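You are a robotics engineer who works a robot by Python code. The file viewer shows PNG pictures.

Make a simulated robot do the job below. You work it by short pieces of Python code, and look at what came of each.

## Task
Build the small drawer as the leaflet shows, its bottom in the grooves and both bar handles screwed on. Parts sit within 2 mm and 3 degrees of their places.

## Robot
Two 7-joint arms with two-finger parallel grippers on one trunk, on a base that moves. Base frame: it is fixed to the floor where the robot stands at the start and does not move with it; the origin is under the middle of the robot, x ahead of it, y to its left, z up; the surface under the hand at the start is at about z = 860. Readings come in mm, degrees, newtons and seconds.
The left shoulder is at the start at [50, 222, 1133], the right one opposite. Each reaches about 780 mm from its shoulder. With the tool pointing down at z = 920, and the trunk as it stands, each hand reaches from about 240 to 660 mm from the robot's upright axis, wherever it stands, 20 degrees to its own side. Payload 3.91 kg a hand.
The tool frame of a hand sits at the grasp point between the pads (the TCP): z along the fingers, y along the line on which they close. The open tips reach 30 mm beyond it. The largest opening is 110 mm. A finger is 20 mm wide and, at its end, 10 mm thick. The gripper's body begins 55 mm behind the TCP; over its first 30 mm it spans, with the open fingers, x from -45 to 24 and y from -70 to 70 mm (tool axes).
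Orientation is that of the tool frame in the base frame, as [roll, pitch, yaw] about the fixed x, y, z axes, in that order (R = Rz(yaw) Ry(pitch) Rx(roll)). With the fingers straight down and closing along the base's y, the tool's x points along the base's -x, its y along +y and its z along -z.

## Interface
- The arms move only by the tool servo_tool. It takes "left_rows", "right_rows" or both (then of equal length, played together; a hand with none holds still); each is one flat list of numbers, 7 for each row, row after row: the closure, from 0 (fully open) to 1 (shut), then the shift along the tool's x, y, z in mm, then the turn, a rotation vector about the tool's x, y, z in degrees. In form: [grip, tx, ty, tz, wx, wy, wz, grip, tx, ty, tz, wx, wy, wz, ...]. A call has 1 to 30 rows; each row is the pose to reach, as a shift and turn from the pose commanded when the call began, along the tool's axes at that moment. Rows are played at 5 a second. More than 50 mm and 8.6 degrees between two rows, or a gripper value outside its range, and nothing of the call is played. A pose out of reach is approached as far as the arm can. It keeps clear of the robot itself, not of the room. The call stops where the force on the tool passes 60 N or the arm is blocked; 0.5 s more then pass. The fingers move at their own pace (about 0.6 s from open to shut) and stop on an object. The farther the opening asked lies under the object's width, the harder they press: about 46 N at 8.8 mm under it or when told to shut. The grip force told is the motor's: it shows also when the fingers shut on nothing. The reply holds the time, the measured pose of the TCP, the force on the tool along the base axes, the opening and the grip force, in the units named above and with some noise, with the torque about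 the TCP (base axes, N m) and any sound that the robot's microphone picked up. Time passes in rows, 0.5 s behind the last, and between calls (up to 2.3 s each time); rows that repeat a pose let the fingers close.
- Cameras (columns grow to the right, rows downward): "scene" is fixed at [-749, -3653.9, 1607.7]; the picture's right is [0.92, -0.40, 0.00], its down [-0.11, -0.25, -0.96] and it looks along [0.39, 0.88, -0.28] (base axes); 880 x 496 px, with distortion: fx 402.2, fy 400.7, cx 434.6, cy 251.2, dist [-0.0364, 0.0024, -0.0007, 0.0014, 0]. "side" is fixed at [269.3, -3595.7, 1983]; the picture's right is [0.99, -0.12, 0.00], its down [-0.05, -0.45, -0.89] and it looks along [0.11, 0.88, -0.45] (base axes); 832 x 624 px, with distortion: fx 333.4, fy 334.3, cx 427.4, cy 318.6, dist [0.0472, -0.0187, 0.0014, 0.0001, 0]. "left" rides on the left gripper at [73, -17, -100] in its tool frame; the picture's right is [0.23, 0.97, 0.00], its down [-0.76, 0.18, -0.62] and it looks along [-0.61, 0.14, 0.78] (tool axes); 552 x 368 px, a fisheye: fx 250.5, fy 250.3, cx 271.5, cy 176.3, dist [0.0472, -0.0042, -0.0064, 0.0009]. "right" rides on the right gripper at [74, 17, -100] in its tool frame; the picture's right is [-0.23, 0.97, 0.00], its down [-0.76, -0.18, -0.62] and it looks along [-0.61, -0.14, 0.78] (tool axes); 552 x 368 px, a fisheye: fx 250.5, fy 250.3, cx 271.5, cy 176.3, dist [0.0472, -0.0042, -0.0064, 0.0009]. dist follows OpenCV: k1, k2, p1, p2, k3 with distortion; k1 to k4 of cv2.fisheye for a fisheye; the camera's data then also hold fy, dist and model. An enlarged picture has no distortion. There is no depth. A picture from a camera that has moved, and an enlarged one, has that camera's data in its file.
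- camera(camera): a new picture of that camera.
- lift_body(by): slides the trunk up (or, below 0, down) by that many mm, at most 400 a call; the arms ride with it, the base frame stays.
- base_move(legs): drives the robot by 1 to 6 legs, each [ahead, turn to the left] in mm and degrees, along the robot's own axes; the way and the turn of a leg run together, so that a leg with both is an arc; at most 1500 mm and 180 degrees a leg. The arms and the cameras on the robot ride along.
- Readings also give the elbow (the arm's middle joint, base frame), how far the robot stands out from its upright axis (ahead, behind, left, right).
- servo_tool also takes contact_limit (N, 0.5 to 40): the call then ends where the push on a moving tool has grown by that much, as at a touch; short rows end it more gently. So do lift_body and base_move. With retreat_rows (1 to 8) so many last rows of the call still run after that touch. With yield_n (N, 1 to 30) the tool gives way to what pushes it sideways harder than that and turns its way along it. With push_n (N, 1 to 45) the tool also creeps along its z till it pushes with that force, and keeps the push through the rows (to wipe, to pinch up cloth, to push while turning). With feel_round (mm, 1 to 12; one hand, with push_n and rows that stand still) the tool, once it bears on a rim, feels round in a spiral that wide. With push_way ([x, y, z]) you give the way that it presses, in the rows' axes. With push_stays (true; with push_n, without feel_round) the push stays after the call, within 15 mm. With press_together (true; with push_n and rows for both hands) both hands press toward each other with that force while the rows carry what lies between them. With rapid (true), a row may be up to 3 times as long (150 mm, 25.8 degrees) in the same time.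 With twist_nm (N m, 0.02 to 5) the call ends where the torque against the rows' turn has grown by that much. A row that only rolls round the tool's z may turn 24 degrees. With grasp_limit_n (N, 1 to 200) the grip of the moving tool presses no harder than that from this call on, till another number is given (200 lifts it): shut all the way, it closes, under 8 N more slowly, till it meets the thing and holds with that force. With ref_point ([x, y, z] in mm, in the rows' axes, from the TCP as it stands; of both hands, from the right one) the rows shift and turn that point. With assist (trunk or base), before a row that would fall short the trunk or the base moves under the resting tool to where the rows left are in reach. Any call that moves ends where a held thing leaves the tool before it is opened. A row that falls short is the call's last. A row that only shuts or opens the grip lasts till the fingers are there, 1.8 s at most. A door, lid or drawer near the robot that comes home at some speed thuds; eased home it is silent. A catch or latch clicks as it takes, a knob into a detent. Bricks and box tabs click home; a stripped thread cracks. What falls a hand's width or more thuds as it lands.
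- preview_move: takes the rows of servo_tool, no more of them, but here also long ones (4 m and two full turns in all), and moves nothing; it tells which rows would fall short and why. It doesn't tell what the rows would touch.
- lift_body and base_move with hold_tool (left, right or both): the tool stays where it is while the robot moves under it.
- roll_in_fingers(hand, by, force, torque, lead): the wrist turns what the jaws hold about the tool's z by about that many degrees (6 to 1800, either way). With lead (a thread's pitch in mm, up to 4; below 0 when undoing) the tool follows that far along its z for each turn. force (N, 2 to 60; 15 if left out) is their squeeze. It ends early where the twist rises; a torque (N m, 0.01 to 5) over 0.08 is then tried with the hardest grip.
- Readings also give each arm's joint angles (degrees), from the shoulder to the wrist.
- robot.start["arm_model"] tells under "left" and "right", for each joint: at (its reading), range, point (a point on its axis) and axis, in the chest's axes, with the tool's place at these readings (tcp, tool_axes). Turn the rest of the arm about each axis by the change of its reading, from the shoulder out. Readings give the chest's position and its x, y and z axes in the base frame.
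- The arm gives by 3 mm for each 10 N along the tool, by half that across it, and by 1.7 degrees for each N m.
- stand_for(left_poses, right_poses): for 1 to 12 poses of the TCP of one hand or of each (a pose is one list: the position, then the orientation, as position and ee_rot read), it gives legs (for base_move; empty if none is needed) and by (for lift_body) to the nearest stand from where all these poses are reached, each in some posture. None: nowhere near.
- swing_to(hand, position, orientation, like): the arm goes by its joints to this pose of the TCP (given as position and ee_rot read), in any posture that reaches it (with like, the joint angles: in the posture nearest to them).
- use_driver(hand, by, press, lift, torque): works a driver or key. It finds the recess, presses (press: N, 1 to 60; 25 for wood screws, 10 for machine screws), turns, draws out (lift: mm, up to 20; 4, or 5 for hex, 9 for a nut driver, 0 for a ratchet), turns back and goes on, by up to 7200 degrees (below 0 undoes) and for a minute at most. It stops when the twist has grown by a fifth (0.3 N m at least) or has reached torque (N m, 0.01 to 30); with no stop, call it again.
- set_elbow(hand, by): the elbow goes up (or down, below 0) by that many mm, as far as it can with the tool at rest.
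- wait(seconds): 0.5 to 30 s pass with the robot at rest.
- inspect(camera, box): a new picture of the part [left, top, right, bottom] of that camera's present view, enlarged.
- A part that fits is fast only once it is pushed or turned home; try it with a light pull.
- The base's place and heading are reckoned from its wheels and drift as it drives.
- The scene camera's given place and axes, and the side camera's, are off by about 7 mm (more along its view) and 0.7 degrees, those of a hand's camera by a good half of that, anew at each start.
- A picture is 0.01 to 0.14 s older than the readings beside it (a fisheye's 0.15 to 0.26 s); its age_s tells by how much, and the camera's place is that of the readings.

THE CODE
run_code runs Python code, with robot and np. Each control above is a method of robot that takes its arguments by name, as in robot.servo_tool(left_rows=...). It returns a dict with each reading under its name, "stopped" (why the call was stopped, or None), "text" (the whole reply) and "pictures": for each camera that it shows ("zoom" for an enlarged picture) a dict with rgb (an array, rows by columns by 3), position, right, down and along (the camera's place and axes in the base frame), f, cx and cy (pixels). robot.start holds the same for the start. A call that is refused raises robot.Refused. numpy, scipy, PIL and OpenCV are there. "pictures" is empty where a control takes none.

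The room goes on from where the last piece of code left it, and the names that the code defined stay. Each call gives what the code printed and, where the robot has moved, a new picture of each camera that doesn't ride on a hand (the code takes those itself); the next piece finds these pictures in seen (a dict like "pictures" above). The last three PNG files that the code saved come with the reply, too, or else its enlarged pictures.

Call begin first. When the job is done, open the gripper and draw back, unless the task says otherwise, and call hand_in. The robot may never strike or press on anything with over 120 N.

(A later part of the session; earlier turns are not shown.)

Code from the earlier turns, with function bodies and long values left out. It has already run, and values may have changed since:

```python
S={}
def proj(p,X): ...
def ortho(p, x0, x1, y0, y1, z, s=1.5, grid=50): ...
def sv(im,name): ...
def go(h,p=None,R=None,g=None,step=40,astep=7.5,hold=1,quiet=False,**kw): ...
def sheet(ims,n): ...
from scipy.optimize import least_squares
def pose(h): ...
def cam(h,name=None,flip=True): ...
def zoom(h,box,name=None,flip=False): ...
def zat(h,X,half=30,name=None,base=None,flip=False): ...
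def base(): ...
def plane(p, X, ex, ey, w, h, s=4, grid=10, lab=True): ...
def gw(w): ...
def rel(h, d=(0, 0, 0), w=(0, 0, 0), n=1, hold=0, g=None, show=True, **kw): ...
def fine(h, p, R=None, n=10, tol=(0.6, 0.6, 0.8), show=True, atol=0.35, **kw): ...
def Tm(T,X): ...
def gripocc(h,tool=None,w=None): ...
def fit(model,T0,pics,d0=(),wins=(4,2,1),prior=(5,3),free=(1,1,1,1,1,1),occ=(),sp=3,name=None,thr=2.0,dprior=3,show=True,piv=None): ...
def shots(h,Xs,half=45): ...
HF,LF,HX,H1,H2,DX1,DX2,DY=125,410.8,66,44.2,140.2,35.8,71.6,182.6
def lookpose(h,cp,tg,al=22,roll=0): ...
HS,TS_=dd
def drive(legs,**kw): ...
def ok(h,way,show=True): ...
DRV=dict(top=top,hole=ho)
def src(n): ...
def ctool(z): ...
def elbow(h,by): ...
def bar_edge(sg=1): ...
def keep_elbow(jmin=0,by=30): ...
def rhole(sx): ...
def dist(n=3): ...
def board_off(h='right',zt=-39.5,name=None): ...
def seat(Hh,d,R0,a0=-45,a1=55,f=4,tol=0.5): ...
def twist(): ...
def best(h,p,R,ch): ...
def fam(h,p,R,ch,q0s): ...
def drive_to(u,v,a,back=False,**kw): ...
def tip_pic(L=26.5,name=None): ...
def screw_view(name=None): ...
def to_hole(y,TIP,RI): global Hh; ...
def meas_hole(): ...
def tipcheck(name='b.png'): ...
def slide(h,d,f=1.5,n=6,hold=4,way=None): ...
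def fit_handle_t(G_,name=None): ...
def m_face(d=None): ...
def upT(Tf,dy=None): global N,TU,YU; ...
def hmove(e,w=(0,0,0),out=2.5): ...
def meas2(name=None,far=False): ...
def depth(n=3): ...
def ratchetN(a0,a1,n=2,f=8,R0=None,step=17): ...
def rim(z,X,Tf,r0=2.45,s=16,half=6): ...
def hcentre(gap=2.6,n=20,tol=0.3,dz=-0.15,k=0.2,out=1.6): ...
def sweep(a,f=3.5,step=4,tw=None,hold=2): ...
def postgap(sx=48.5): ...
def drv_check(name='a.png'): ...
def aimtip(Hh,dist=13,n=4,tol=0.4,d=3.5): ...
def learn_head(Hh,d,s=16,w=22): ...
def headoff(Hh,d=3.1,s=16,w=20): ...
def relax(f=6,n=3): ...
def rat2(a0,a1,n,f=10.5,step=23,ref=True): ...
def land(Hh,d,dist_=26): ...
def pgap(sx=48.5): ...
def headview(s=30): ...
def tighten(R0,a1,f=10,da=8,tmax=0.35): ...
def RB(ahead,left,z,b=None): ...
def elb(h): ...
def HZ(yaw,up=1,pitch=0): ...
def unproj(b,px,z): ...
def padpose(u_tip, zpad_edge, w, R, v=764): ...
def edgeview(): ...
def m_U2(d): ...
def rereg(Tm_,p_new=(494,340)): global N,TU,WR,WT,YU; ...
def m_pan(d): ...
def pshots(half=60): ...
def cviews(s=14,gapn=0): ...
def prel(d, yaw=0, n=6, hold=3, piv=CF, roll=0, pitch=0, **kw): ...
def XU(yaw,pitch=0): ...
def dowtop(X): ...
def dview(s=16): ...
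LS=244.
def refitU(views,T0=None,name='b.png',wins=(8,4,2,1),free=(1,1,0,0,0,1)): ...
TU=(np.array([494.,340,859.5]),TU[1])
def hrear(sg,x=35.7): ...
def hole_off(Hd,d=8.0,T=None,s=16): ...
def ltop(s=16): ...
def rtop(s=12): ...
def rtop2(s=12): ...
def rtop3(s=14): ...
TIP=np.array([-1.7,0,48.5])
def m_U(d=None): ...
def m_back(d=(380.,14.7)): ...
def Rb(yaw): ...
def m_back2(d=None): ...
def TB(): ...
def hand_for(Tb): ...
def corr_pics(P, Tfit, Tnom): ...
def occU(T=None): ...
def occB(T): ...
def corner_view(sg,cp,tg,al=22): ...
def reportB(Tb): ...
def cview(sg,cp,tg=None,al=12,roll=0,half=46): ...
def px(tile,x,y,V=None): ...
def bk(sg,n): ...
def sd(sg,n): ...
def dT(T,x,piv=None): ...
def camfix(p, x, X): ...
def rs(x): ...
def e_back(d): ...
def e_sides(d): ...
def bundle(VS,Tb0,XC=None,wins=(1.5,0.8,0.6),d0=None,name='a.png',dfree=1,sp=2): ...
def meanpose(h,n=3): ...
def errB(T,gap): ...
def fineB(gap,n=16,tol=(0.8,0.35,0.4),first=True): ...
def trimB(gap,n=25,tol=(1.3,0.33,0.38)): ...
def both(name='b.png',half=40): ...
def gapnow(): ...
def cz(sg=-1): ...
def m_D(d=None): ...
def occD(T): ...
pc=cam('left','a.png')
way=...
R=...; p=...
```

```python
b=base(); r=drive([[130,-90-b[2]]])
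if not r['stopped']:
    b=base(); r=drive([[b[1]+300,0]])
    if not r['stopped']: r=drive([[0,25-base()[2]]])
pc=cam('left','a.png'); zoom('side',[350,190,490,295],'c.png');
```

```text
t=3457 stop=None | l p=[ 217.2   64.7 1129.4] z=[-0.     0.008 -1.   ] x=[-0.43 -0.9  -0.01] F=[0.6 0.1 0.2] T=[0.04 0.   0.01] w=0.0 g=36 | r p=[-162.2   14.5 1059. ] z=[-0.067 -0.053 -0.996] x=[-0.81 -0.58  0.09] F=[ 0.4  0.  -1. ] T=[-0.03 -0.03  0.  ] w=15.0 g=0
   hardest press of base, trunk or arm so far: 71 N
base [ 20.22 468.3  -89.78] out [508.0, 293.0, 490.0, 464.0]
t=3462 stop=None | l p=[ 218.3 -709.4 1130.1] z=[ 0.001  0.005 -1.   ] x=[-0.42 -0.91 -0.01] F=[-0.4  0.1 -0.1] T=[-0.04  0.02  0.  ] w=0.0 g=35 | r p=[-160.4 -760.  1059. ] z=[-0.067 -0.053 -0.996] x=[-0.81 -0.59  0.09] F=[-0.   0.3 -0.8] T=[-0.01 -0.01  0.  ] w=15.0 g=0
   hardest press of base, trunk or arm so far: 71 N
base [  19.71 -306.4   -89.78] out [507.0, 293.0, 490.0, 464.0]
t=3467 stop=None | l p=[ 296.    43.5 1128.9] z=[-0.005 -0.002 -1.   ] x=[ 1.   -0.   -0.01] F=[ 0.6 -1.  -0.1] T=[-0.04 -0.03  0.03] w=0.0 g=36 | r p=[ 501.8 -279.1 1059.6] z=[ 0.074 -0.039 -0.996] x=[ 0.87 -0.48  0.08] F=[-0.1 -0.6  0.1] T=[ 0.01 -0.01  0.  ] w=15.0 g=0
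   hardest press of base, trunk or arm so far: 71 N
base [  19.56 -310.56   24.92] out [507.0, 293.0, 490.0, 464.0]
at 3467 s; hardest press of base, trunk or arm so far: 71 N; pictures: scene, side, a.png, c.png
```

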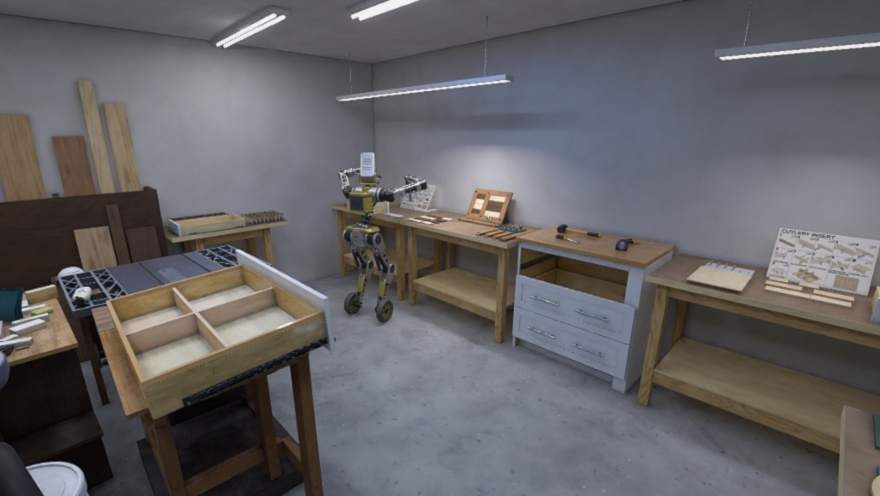

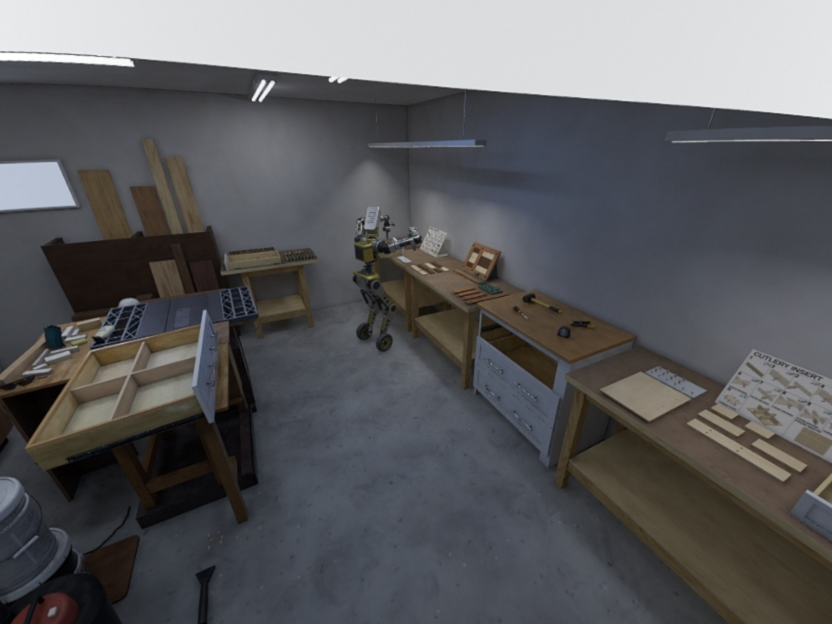

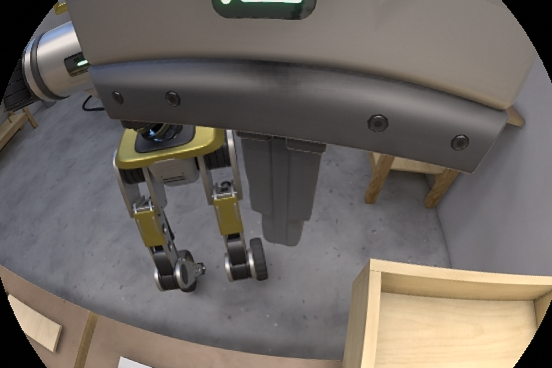

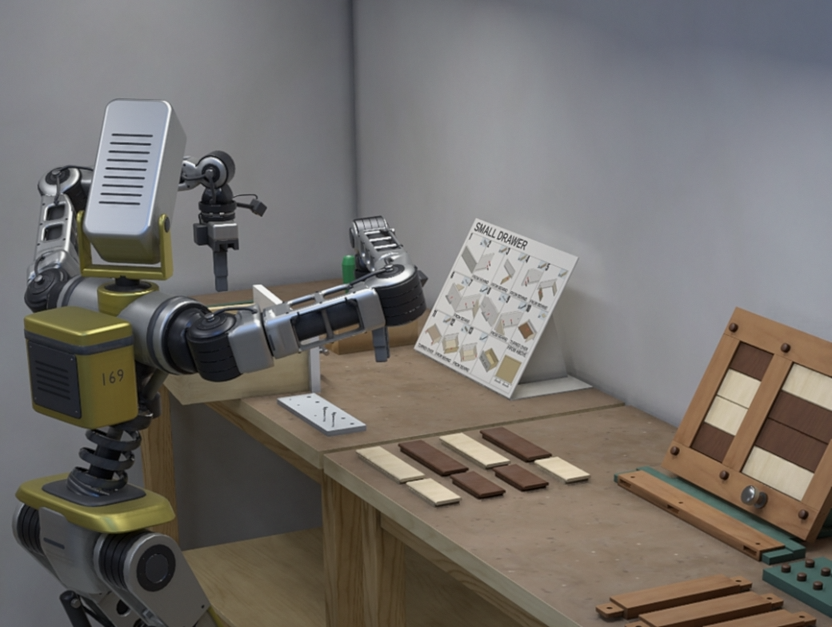

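```python
go('left',(370,60,1090),XU(0,90),step=35,hold=3,g=gw(24)); print(S['left_joint angles'],elb('left'))
pc=cam('left','a.png')
sv(ortho(pc,150,600,-200,500,948.7,s=1.5),'b.png')
```

```text
t=3468 stop=None | l p=[ 372.2   59.2 1087.2] z=[-0.    -0.003 -1.   ] x=[ 1. -0.  0.] F=[-0.3  0.7  0.1] T=[-0.01  0.02  0.01] w=24.3 g=0
   hardest press of base, trunk or arm so far: 71 N
[119.0, 36.7, -106.0, 87.6, -67.0, 93.0, 22.9] [ 100.  157. 1255.]
at 3468 s; hardest press of base, trunk or arm so far: 71 N; pictures: scene, side, a.png, b.png
```

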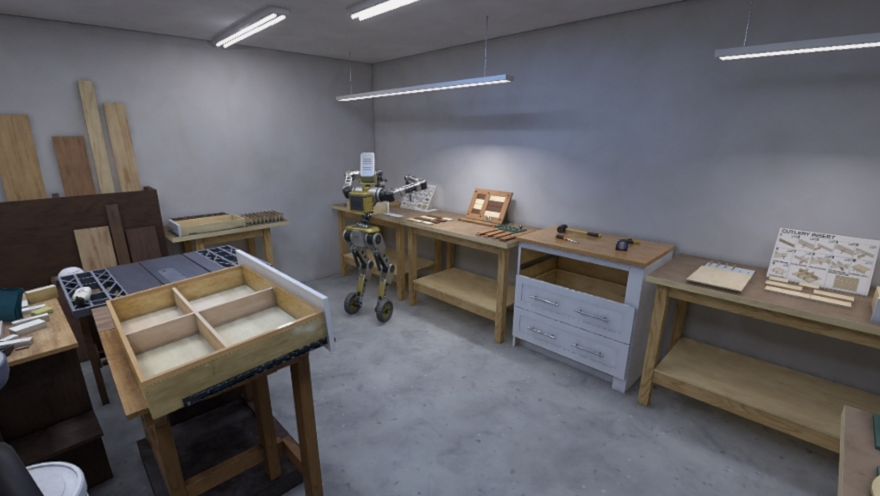

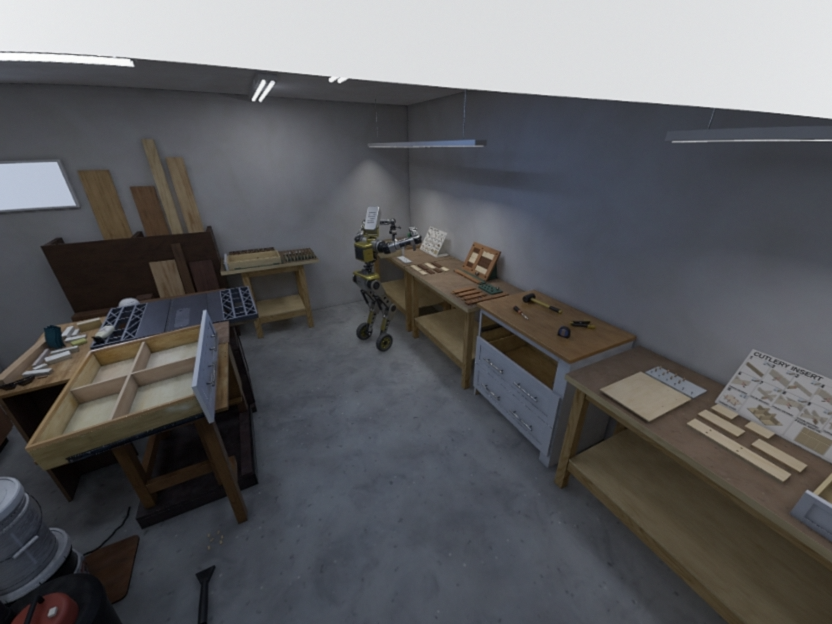

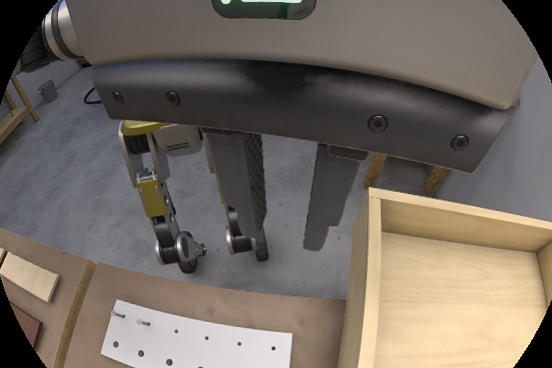

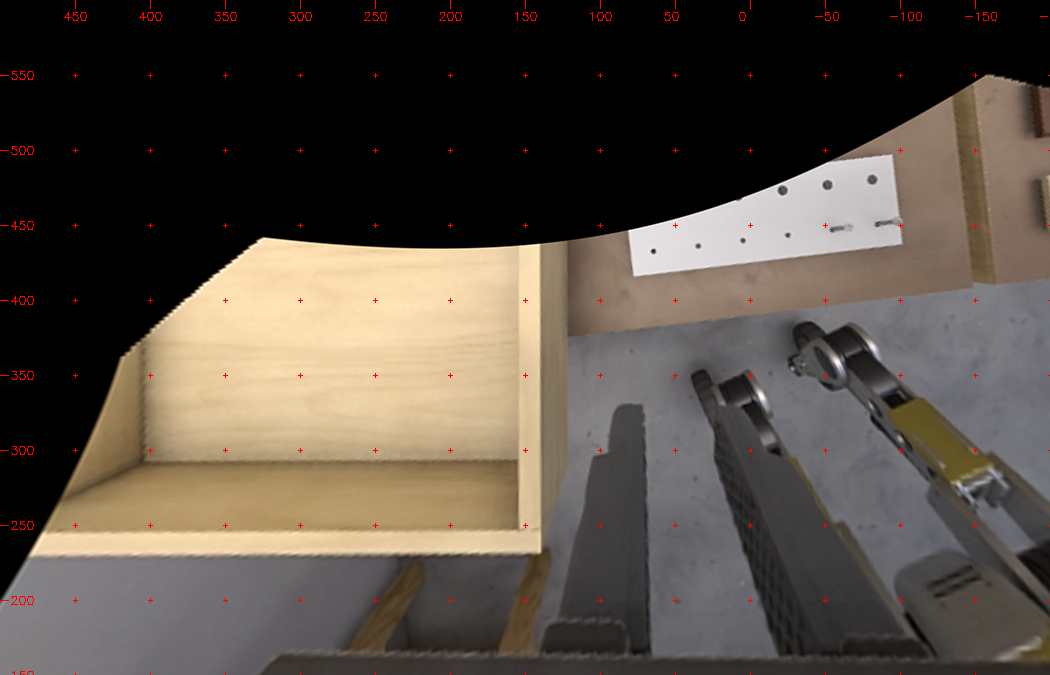

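```python
def refitD(Tg,pts,h='left',wins=(8,4,2,1),name='b.png',reg=True,half=60):
    P=shots(h,[Tm(Tg,x) for x in pts],half)
    T=fit(m_D,Tg,P,free=(1,1,0,0,0,1),wins=wins,prior=(15,4),occ=occD(Tg)+gripocc('left')+gripocc('right'),name=name)
    if reg: rereg(T)
    return T
Tg=(TU[0]+[-3,-10,0],TU[1])
refitD(Tg,[(HS,-DY,LS),(HS,-DY,110),(HS,0,LS)])
pc=cam('left'); sv(ortho(pc,400,520,-180,-40,894,s=6,grid=10),'a.png')
```

```text
fit n=504 med=0.12 in0.4=95% dx [-1.97 -0.14  0.  ] dw [0.   0.   0.25] dims []
rereg yaw 0.25 TU [494.  340.  859.5] base [  21.69 -298.33   24.67]
at 3468 s; hardest press of base, trunk or arm so far: 71 N; pictures: b.png, a.png
```

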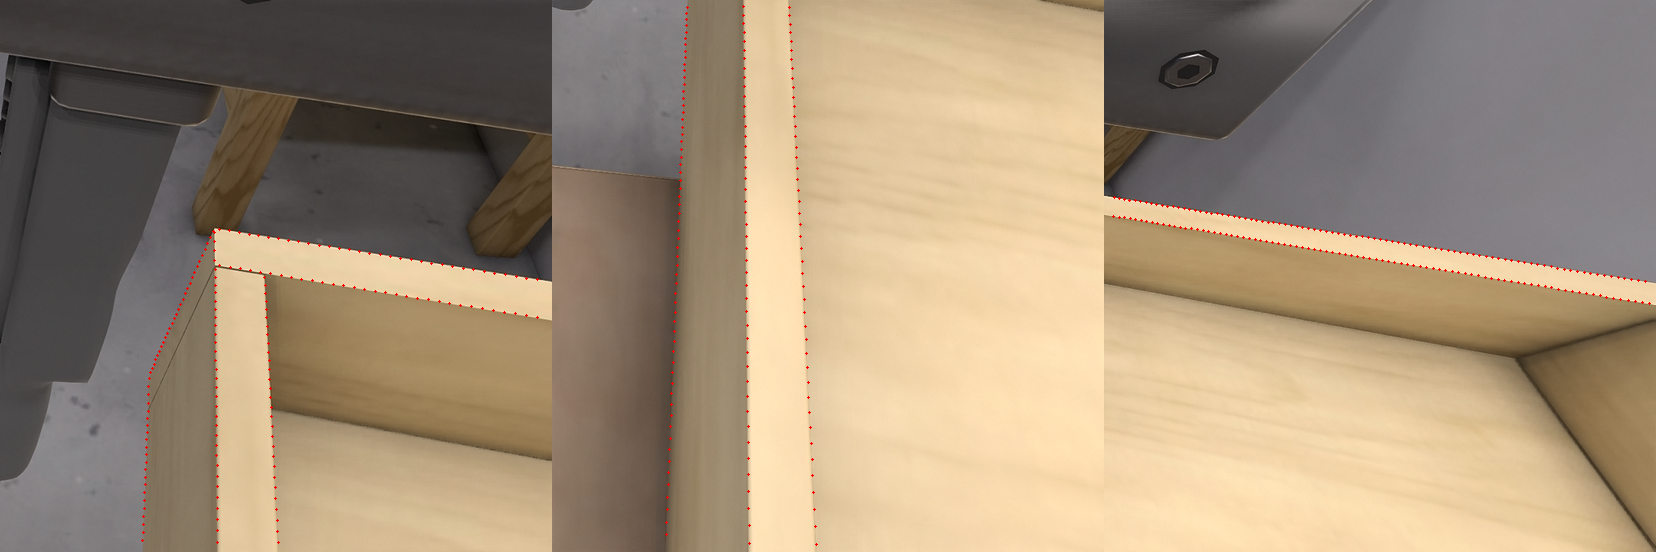

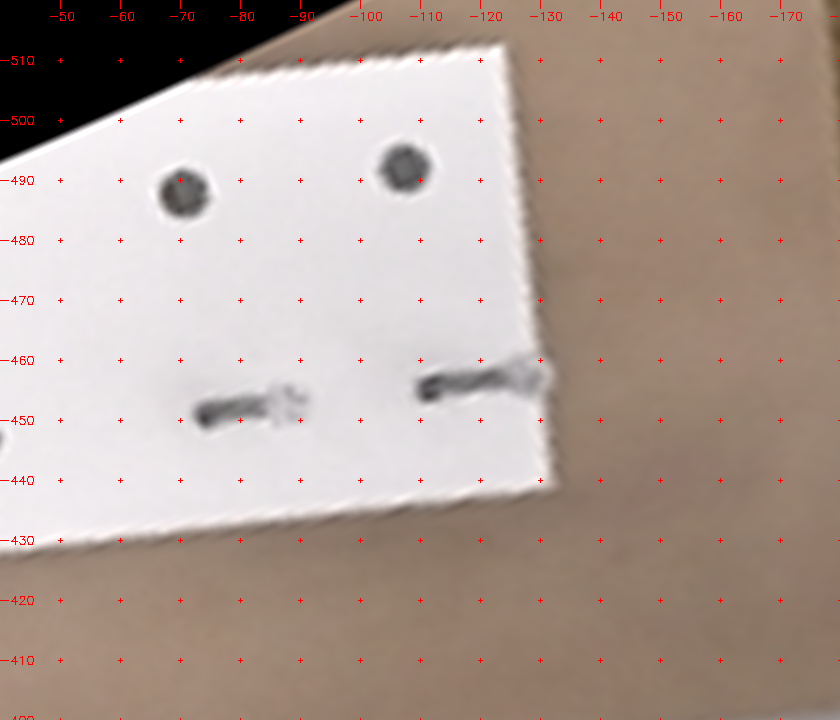

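```python
RP2=XU(0,90)
SV=[]
for P in((390,-100,960),(480,-100,960)):
    go('left',P,RP2,step=35,hold=3,quiet=True); b=cam('left')
    SV.append([zat('left',X,22,base=b) for X in((452,-88,885),(457,-127,885))])
print(S['left_joint angles'],elb('left'))
sv(sheet([np.ascontiguousarray(z['rgb'][::-1,::-1]) for V in SV for z in V],2),'b.png')
```

```text
[102.8, 3.8, -108.0, 68.0, -71.7, 79.5, 35.7] [ 238.   52. 1198.]
at 3471 s; hardest press of base, trunk or arm so far: 71 N; pictures: scene, side, b.png
```

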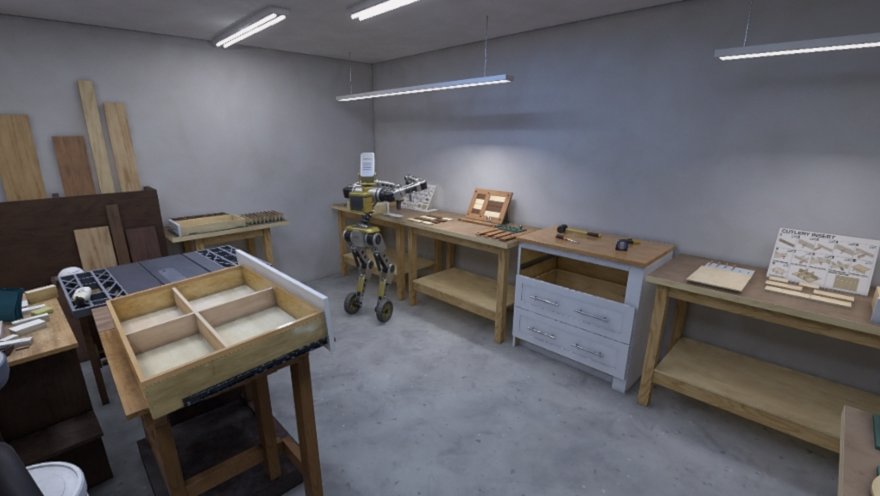

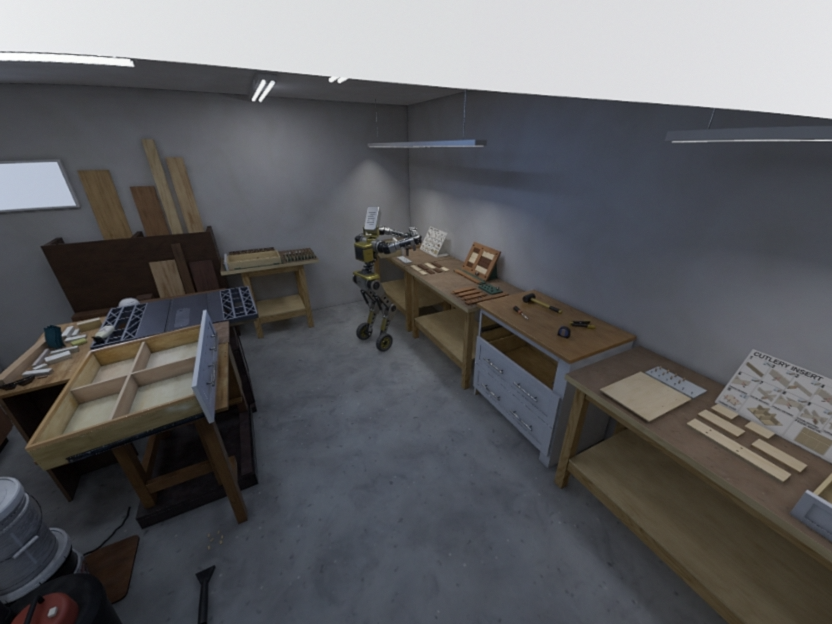

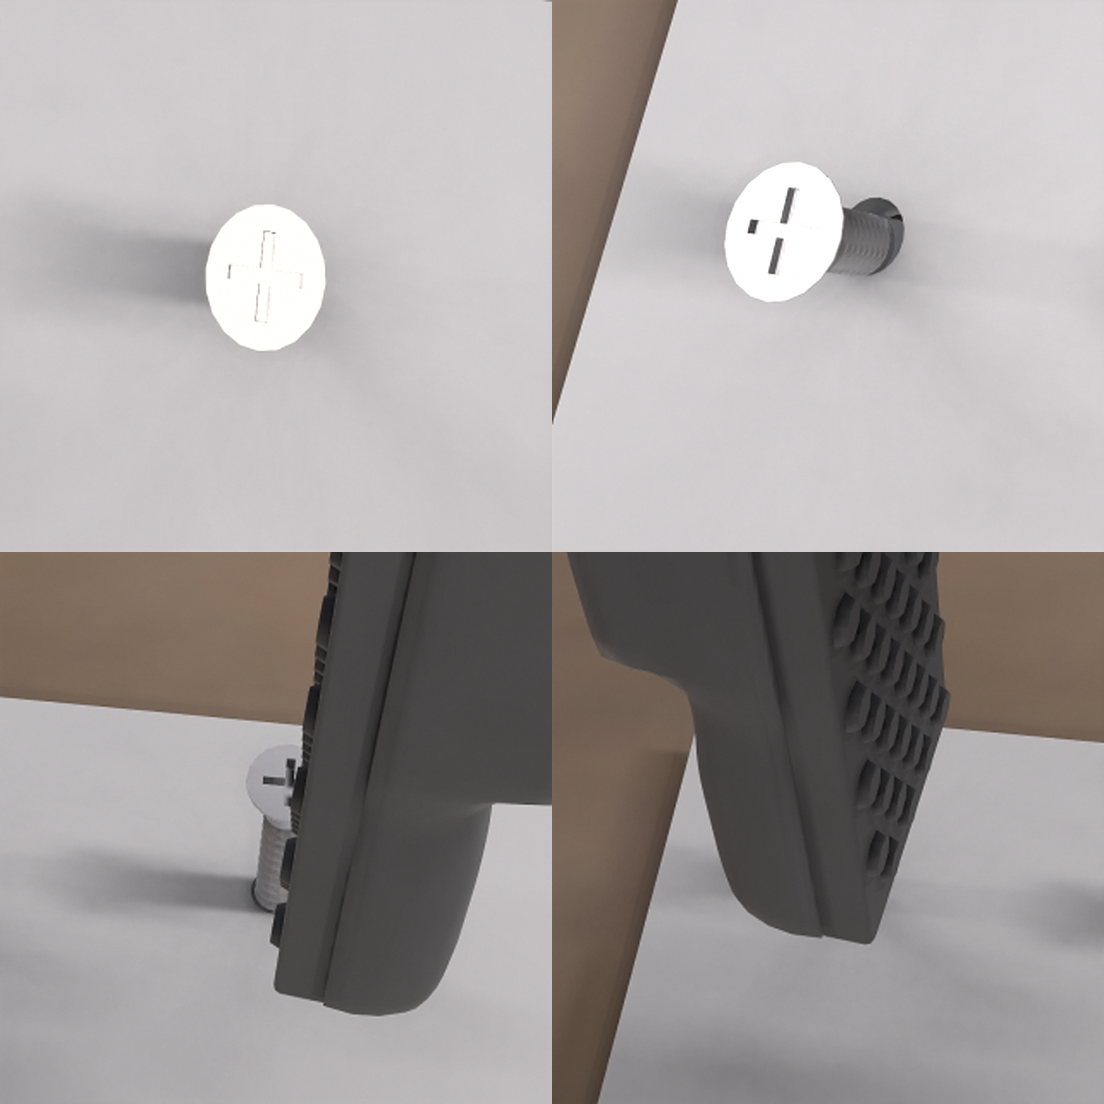

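```python
elbow('left',30)
SW=[]
for X in((452,-88,885),(457,-127,885)):
    go('left',(X[0],X[1],945),RP2,step=35,hold=3,quiet=True); b=cam('left'); SW.append(zat('left',X,22,base=b))
print(S['left_joint angles'],elb('left'))
sv(sheet([np.ascontiguousarray(z['rgb'][::-1,::-1]) for z in SW],2),'b.png'); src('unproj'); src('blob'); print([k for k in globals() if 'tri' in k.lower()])
```

```text
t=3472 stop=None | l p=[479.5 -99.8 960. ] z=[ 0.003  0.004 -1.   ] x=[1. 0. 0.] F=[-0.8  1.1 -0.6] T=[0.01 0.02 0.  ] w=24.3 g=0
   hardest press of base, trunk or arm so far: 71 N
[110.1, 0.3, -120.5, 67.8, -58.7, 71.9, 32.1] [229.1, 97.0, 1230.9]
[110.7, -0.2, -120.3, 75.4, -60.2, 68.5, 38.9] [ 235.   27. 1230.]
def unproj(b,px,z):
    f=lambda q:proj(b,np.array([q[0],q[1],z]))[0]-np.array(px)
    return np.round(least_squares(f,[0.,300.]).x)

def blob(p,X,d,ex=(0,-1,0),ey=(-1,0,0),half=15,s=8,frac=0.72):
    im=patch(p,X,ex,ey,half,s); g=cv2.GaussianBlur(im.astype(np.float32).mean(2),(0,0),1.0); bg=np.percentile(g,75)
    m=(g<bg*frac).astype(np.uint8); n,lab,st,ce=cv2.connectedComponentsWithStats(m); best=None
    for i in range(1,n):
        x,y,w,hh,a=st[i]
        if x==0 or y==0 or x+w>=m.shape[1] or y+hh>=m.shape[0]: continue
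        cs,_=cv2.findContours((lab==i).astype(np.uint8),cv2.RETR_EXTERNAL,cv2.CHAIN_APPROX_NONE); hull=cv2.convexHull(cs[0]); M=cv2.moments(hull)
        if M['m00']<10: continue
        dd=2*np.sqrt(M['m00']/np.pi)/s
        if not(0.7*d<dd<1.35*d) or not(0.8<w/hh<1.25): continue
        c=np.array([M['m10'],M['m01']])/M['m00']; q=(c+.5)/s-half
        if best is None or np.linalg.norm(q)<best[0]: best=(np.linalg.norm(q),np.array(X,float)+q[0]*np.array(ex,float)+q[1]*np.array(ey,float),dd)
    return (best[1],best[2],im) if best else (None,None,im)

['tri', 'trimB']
at 3474 s; hardest press of base, trunk or arm so far: 71 N; pictures: scene, side, b.png
```

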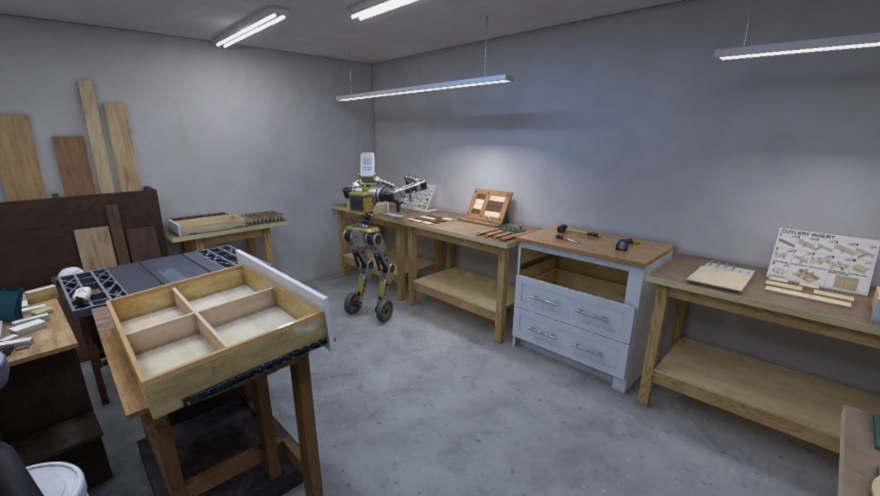

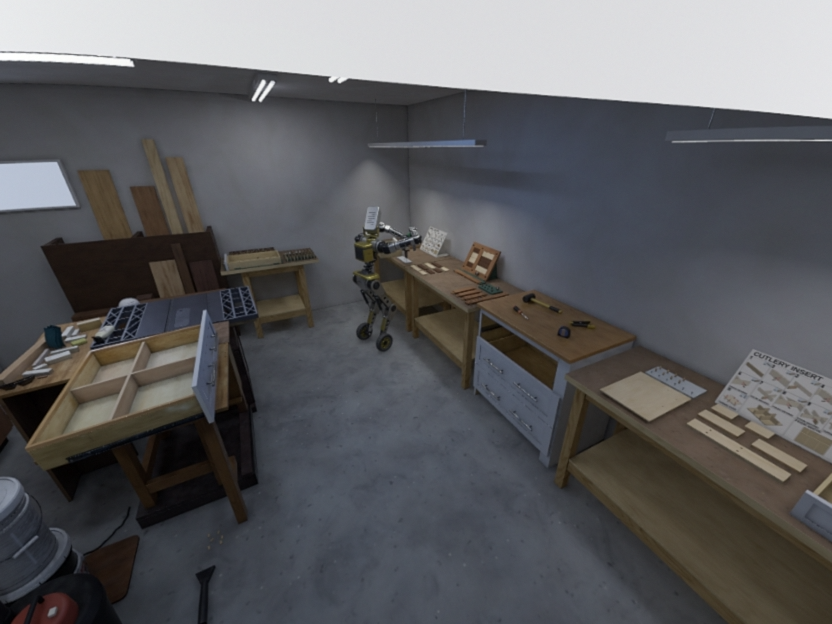

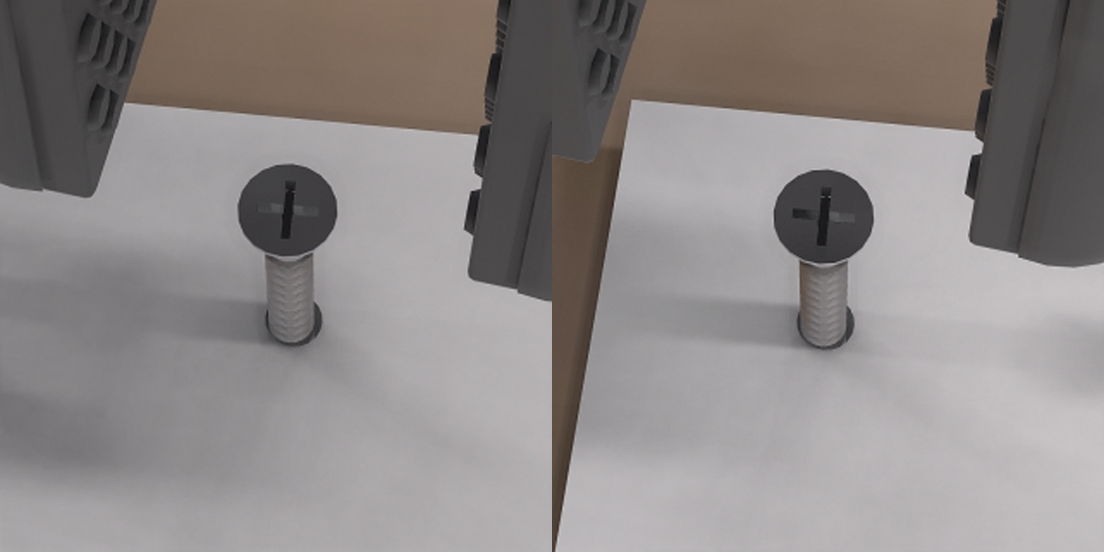

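```python
def tri2(obs,X0):
    f=lambda X:np.concatenate([proj(p,X)[0]-np.array([551-x,551-y]) for p,x,y in obs]); s=least_squares(f,np.array(X0,float)); return s.x,np.abs(s.fun).max()
H1,e=tri2([(SV[0][0],265.5,277.5),(SW[0],287.5,210)],(452,-88,894)); print(H1,e)
H2,e=tri2([(SV[0][1],784.5-552,231.5),(SW[1],823.5-552,216.5)],(457,-127,894)); print(H2,e)
F2,e=tri2([(SV[0][1],875-552,236),(SW[1],825.5-552,323)],(457,-127,870)); print(F2,e)
d=np.linalg.norm(H1-SW[0]['position']); print('head dia',99/SW[0]['f']*((H1-SW[0]['position'])@SW[0]['along']),'shank',47/SW[0]['f']*((H1-[0,0,15]-SW[0]['position'])@SW[0]['along']))
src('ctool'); print(TIP)
```

```text
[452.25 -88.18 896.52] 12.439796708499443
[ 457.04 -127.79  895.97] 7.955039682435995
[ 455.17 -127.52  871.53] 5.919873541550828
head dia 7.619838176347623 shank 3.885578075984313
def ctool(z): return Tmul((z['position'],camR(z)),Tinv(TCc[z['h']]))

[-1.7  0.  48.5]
at 3474 s; hardest press of base, trunk or arm so far: 71 N; pictures: none, as the robot has not moved
```

```python
def pick_screw(Hx,zt=915.5):
    fine('left',(Hx[0]-0.5,Hx[1],935),RP2,tol=(1,0.6,1.5),n=6)
    rel('left',g=gw(17),hold=3,show=False)
    r=go('left',(Hx[0]-0.5,Hx[1],zt),RP2,step=8,hold=2,contact_limit=4)
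    if r['stopped']: return
    fine('left',(Hx[0]-0.5,Hx[1],zt),RP2,tol=(1,0.4,0.7),n=10)
    im0=np.ascontiguousarray(zat('left',Hx+[0,0,-10],24)['rgb'][::-1,::-1])
    return im0
im0=pick_screw(np.array([456.5,-127.7,895]))
sv(im0,'b.png')
```

```text
tries 3 t=3477 stop=None | l p=[ 455.2 -127.4  934. ] z=[ 0. -0. -1.] x=[1. 0. 0.] F=[ 0.6  0.9 -0.2] T=[-0.01 -0.02  0.  ] w=24.3 g=0
   hardest press of base, trunk or arm so far: 71 N
t=3480 stop=None | l p=[ 456.2 -127.6  915.1] z=[-0.002  0.    -1.   ] x=[ 1. -0. -0.] F=[ 0.5 -0.3 -0.5] T=[-0.01  0.01  0.01] w=17.0 g=0
   hardest press of base, trunk or arm so far: 71 N
tries 3 t=3482 stop=None | l p=[ 455.6 -127.8  915.3] z=[-0. -0. -1.] x=[ 1. -0. -0.] F=[-0.2  0.6 -0.8] T=[-0.01  0.01  0.04] w=17.0 g=0
   hardest press of base, trunk or arm so far: 71 N
at 3482 s; hardest press of base, trunk or arm so far: 71 N; pictures: scene, side, b.png
```

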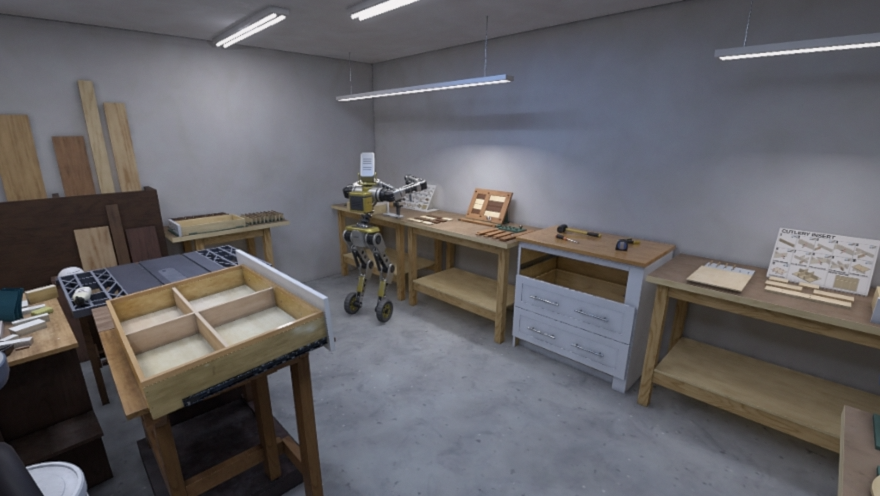

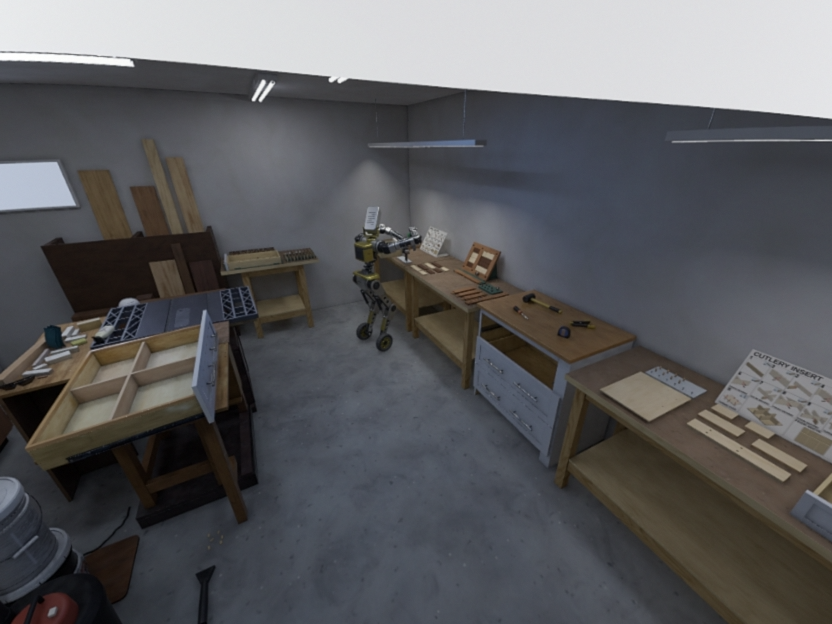

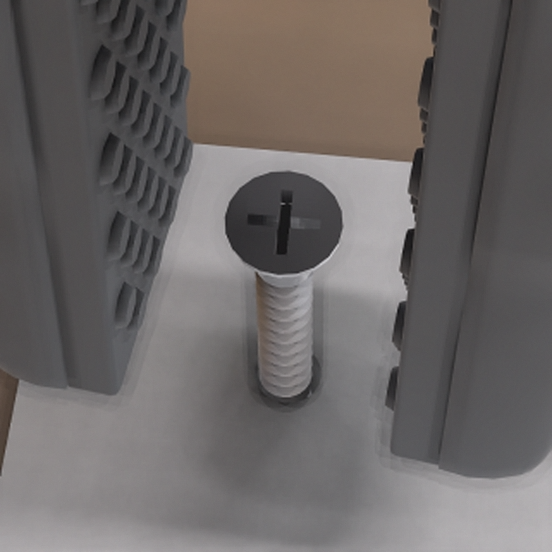

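```python
def tv(X=(0,0,35),half=26):
    b=cam('left'); tl=ctool(b); z=zat('left',Tm(tl,X),half,base=b); z['tl']=tl; return z
def fl(z): return np.ascontiguousarray(z['rgb'][::-1,::-1])
r=rel('left',g=1,hold=7,grasp_limit_n=15); z1=tv()
r=rel('left',(0,0,30),n=8,hold=3); z2=tv((0,0,38))
sv(sheet([fl(z1),fl(z2)],2),'b.png')
```

```text
t=3485 stop=None | l p=[ 457.  -128.4  915.1] z=[-0.003 -0.    -1.   ] x=[ 1.  0. -0.] F=[-0.2  0.6 -0.6] T=[0.01 0.04 0.01] w=6.5 g=38
   hardest press of base, trunk or arm so far: 71 N
t=3487 stop=None | l p=[ 456.5 -128.6  945.4] z=[-0.002 -0.    -1.   ] x=[ 1.  0. -0.] F=[-0.2 -0.5 -0.4] T=[ 0.01 -0.    0.  ] w=6.5 g=39
   hardest press of base, trunk or arm so far: 71 N
at 3487 s; hardest press of base, trunk or arm so far: 71 N; pictures: scene, side, b.png
```

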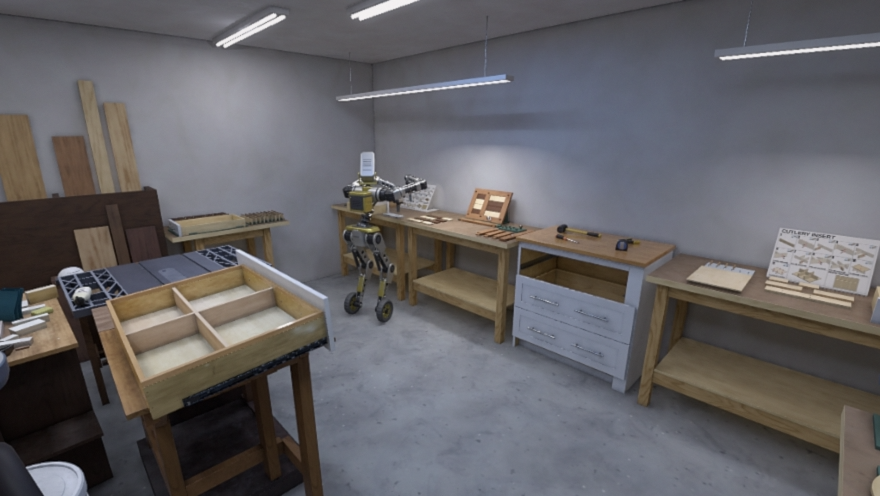

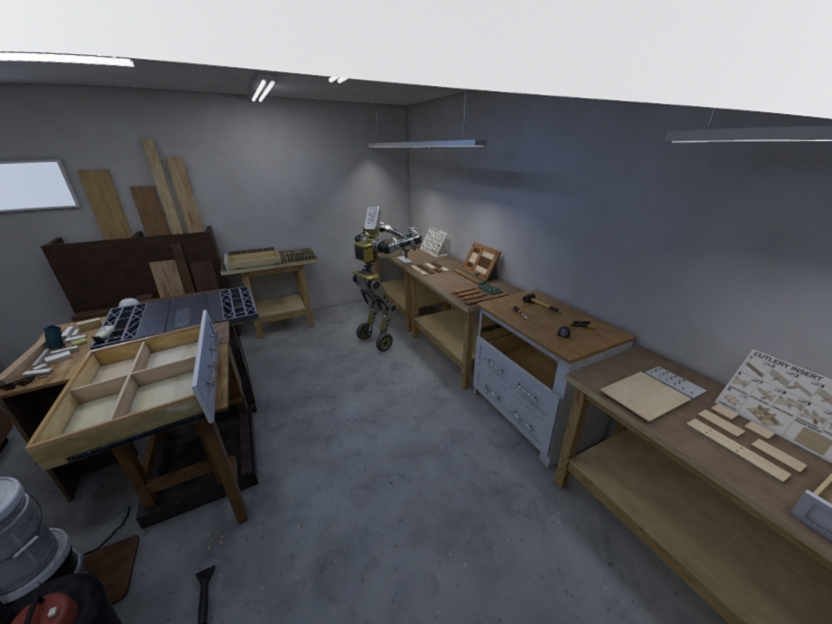

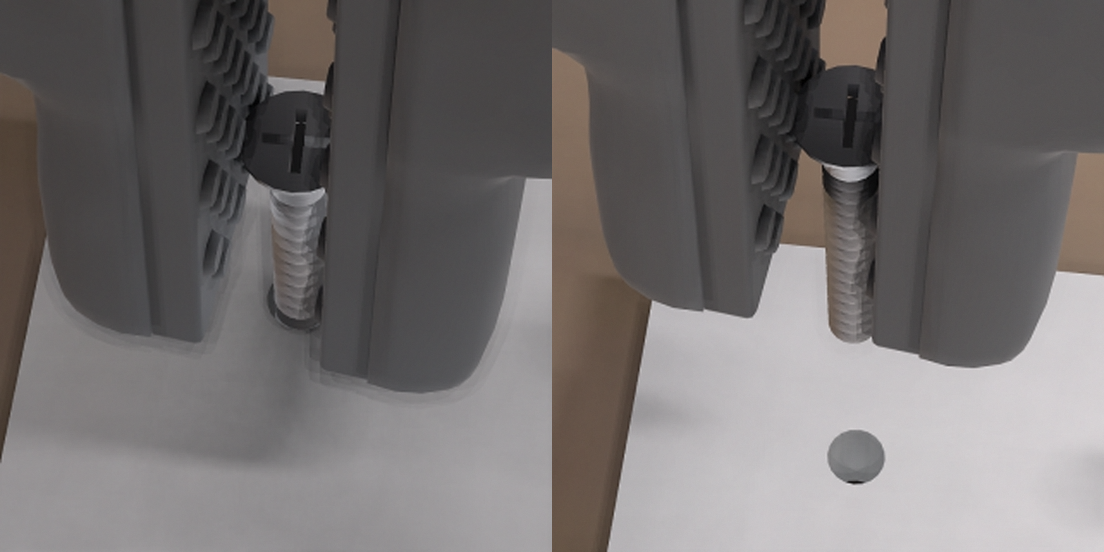

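```python
go('left',(420,-90,1020),RP2,step=25,hold=2); print(S['left_joint angles'])
tl=pose('left'); X=Tm(tl,(0,0,45))
for cp in((420,-320,1050),(450,-320,1050),(380,-320,1060),(470,-310,1090)):
    for roll in(0,40,-40):
        p,R=lookpose('right',cp,X,al=8,roll=roll); print(cp,roll,p.round(),ok('right',[(p,R)],show=False))
```

```text
t=3488 stop=None | l p=[ 420.4  -89.5 1018.9] z=[-0.    -0.002 -1.   ] x=[ 1. -0.  0.] F=[ 1.  -0.7 -0.1] T=[0.   0.01 0.06] w=6.5 g=38
   hardest press of base, trunk or arm so far: 71 N
[120.5, 10.9, -117.7, 86.6, -57.5, 73.3, 38.2]
(420, -320, 1050) 0 [ 437. -198. 1072.] True
(420, -320, 1050) 40 [ 471. -205. 1049.] True
(420, -320, 1050) -40 [ 395. -198. 1069.] True
(450, -320, 1050) 0 [ 451. -196. 1072.] True
(450, -320, 1050) 40 [ 486. -200. 1049.] True
(450, -320, 1050) -40 [ 410. -203. 1070.] True
(380, -320, 1060) 0 [ 418. -202. 1078.] True
(380, -320, 1060) 40 [ 450. -216. 1055.] True
(380, -320, 1060) -40 [ 376. -195. 1075.] False
(470, -310, 1090) 0 [ 459. -185. 1093.] True
(470, -310, 1090) 40 [ 495. -188. 1071.] True
(470, -310, 1090) -40 [ 418. -196. 1090.] True
at 3488 s; hardest press of base, trunk or arm so far: 71 N; pictures: scene, side
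```

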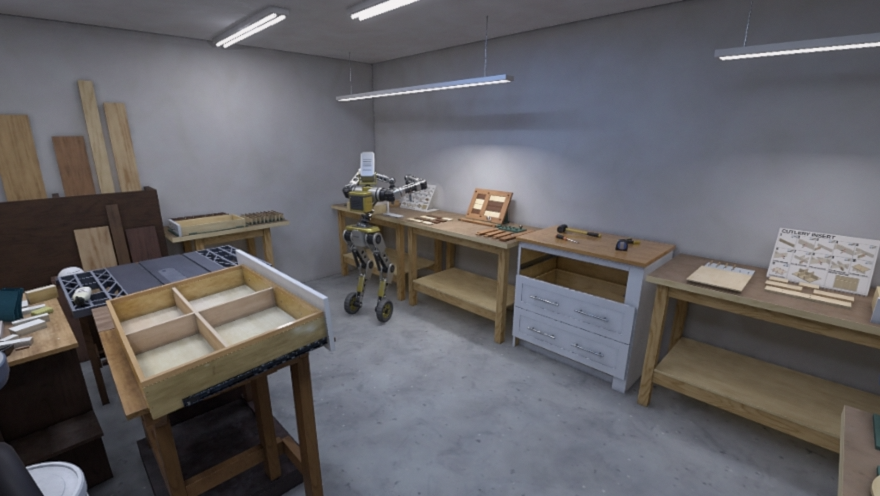

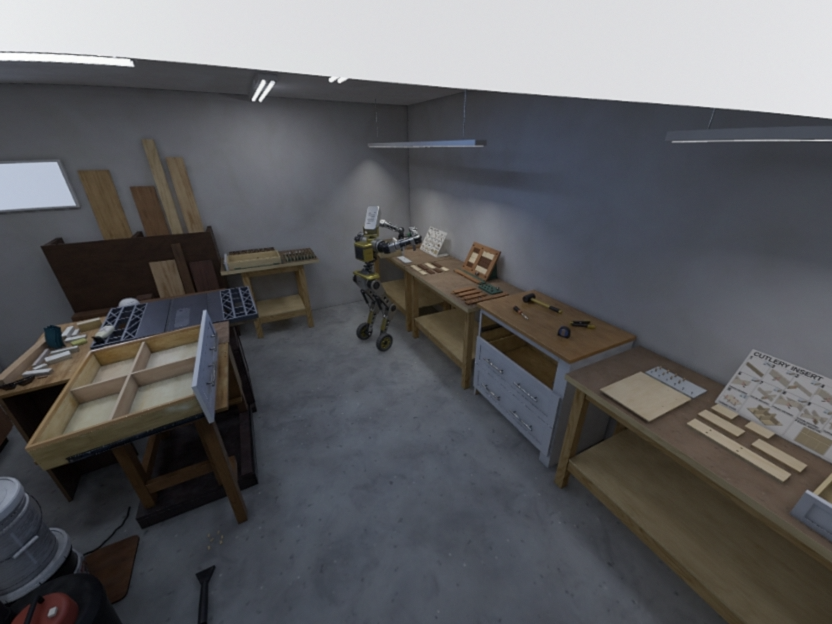

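```python
p,R=lookpose('right',(420,-350,1015),X,al=10); print(p)
if ok('right',[((470,-290,1060),pose('right')[1]),(p+[0,-20,10],R),(p,R)]):
    go('right',p+[0,-20,10],R,step=30,quiet=True); go('right',p,R,hold=3)
    zr=zat('right',X,24); zl=tv((0,0,38))
    tl=pose('left')
    im1=plane(zr,Tm(tl,(0,0,42)),tl[1][:,0],tl[1][:,2],40,40,14,5)
    sv(sheet([im1,plane(zl,Tm(zl['tl'],(0,0,42)),-zl['tl'][1][:,1],zl['tl'][1][:,2],40,40,14,5)],2),'b.png')
```

```text
[ 437.16 -231.4  1052.47]
every row is in reach
t=3493 stop=None | r p=[ 437.7 -229.5 1052.7] z=[-0.002  0.946 -0.326] x=[ 0.01 -0.33 -0.95] F=[-0.9 -0.  -1.2] T=[ 0.   -0.04 -0.03] w=15.0 g=0
   hardest press of base, trunk or arm so far: 71 N
at 3493 s; hardest press of base, trunk or arm so far: 71 N; pictures: scene, side, b.png
```

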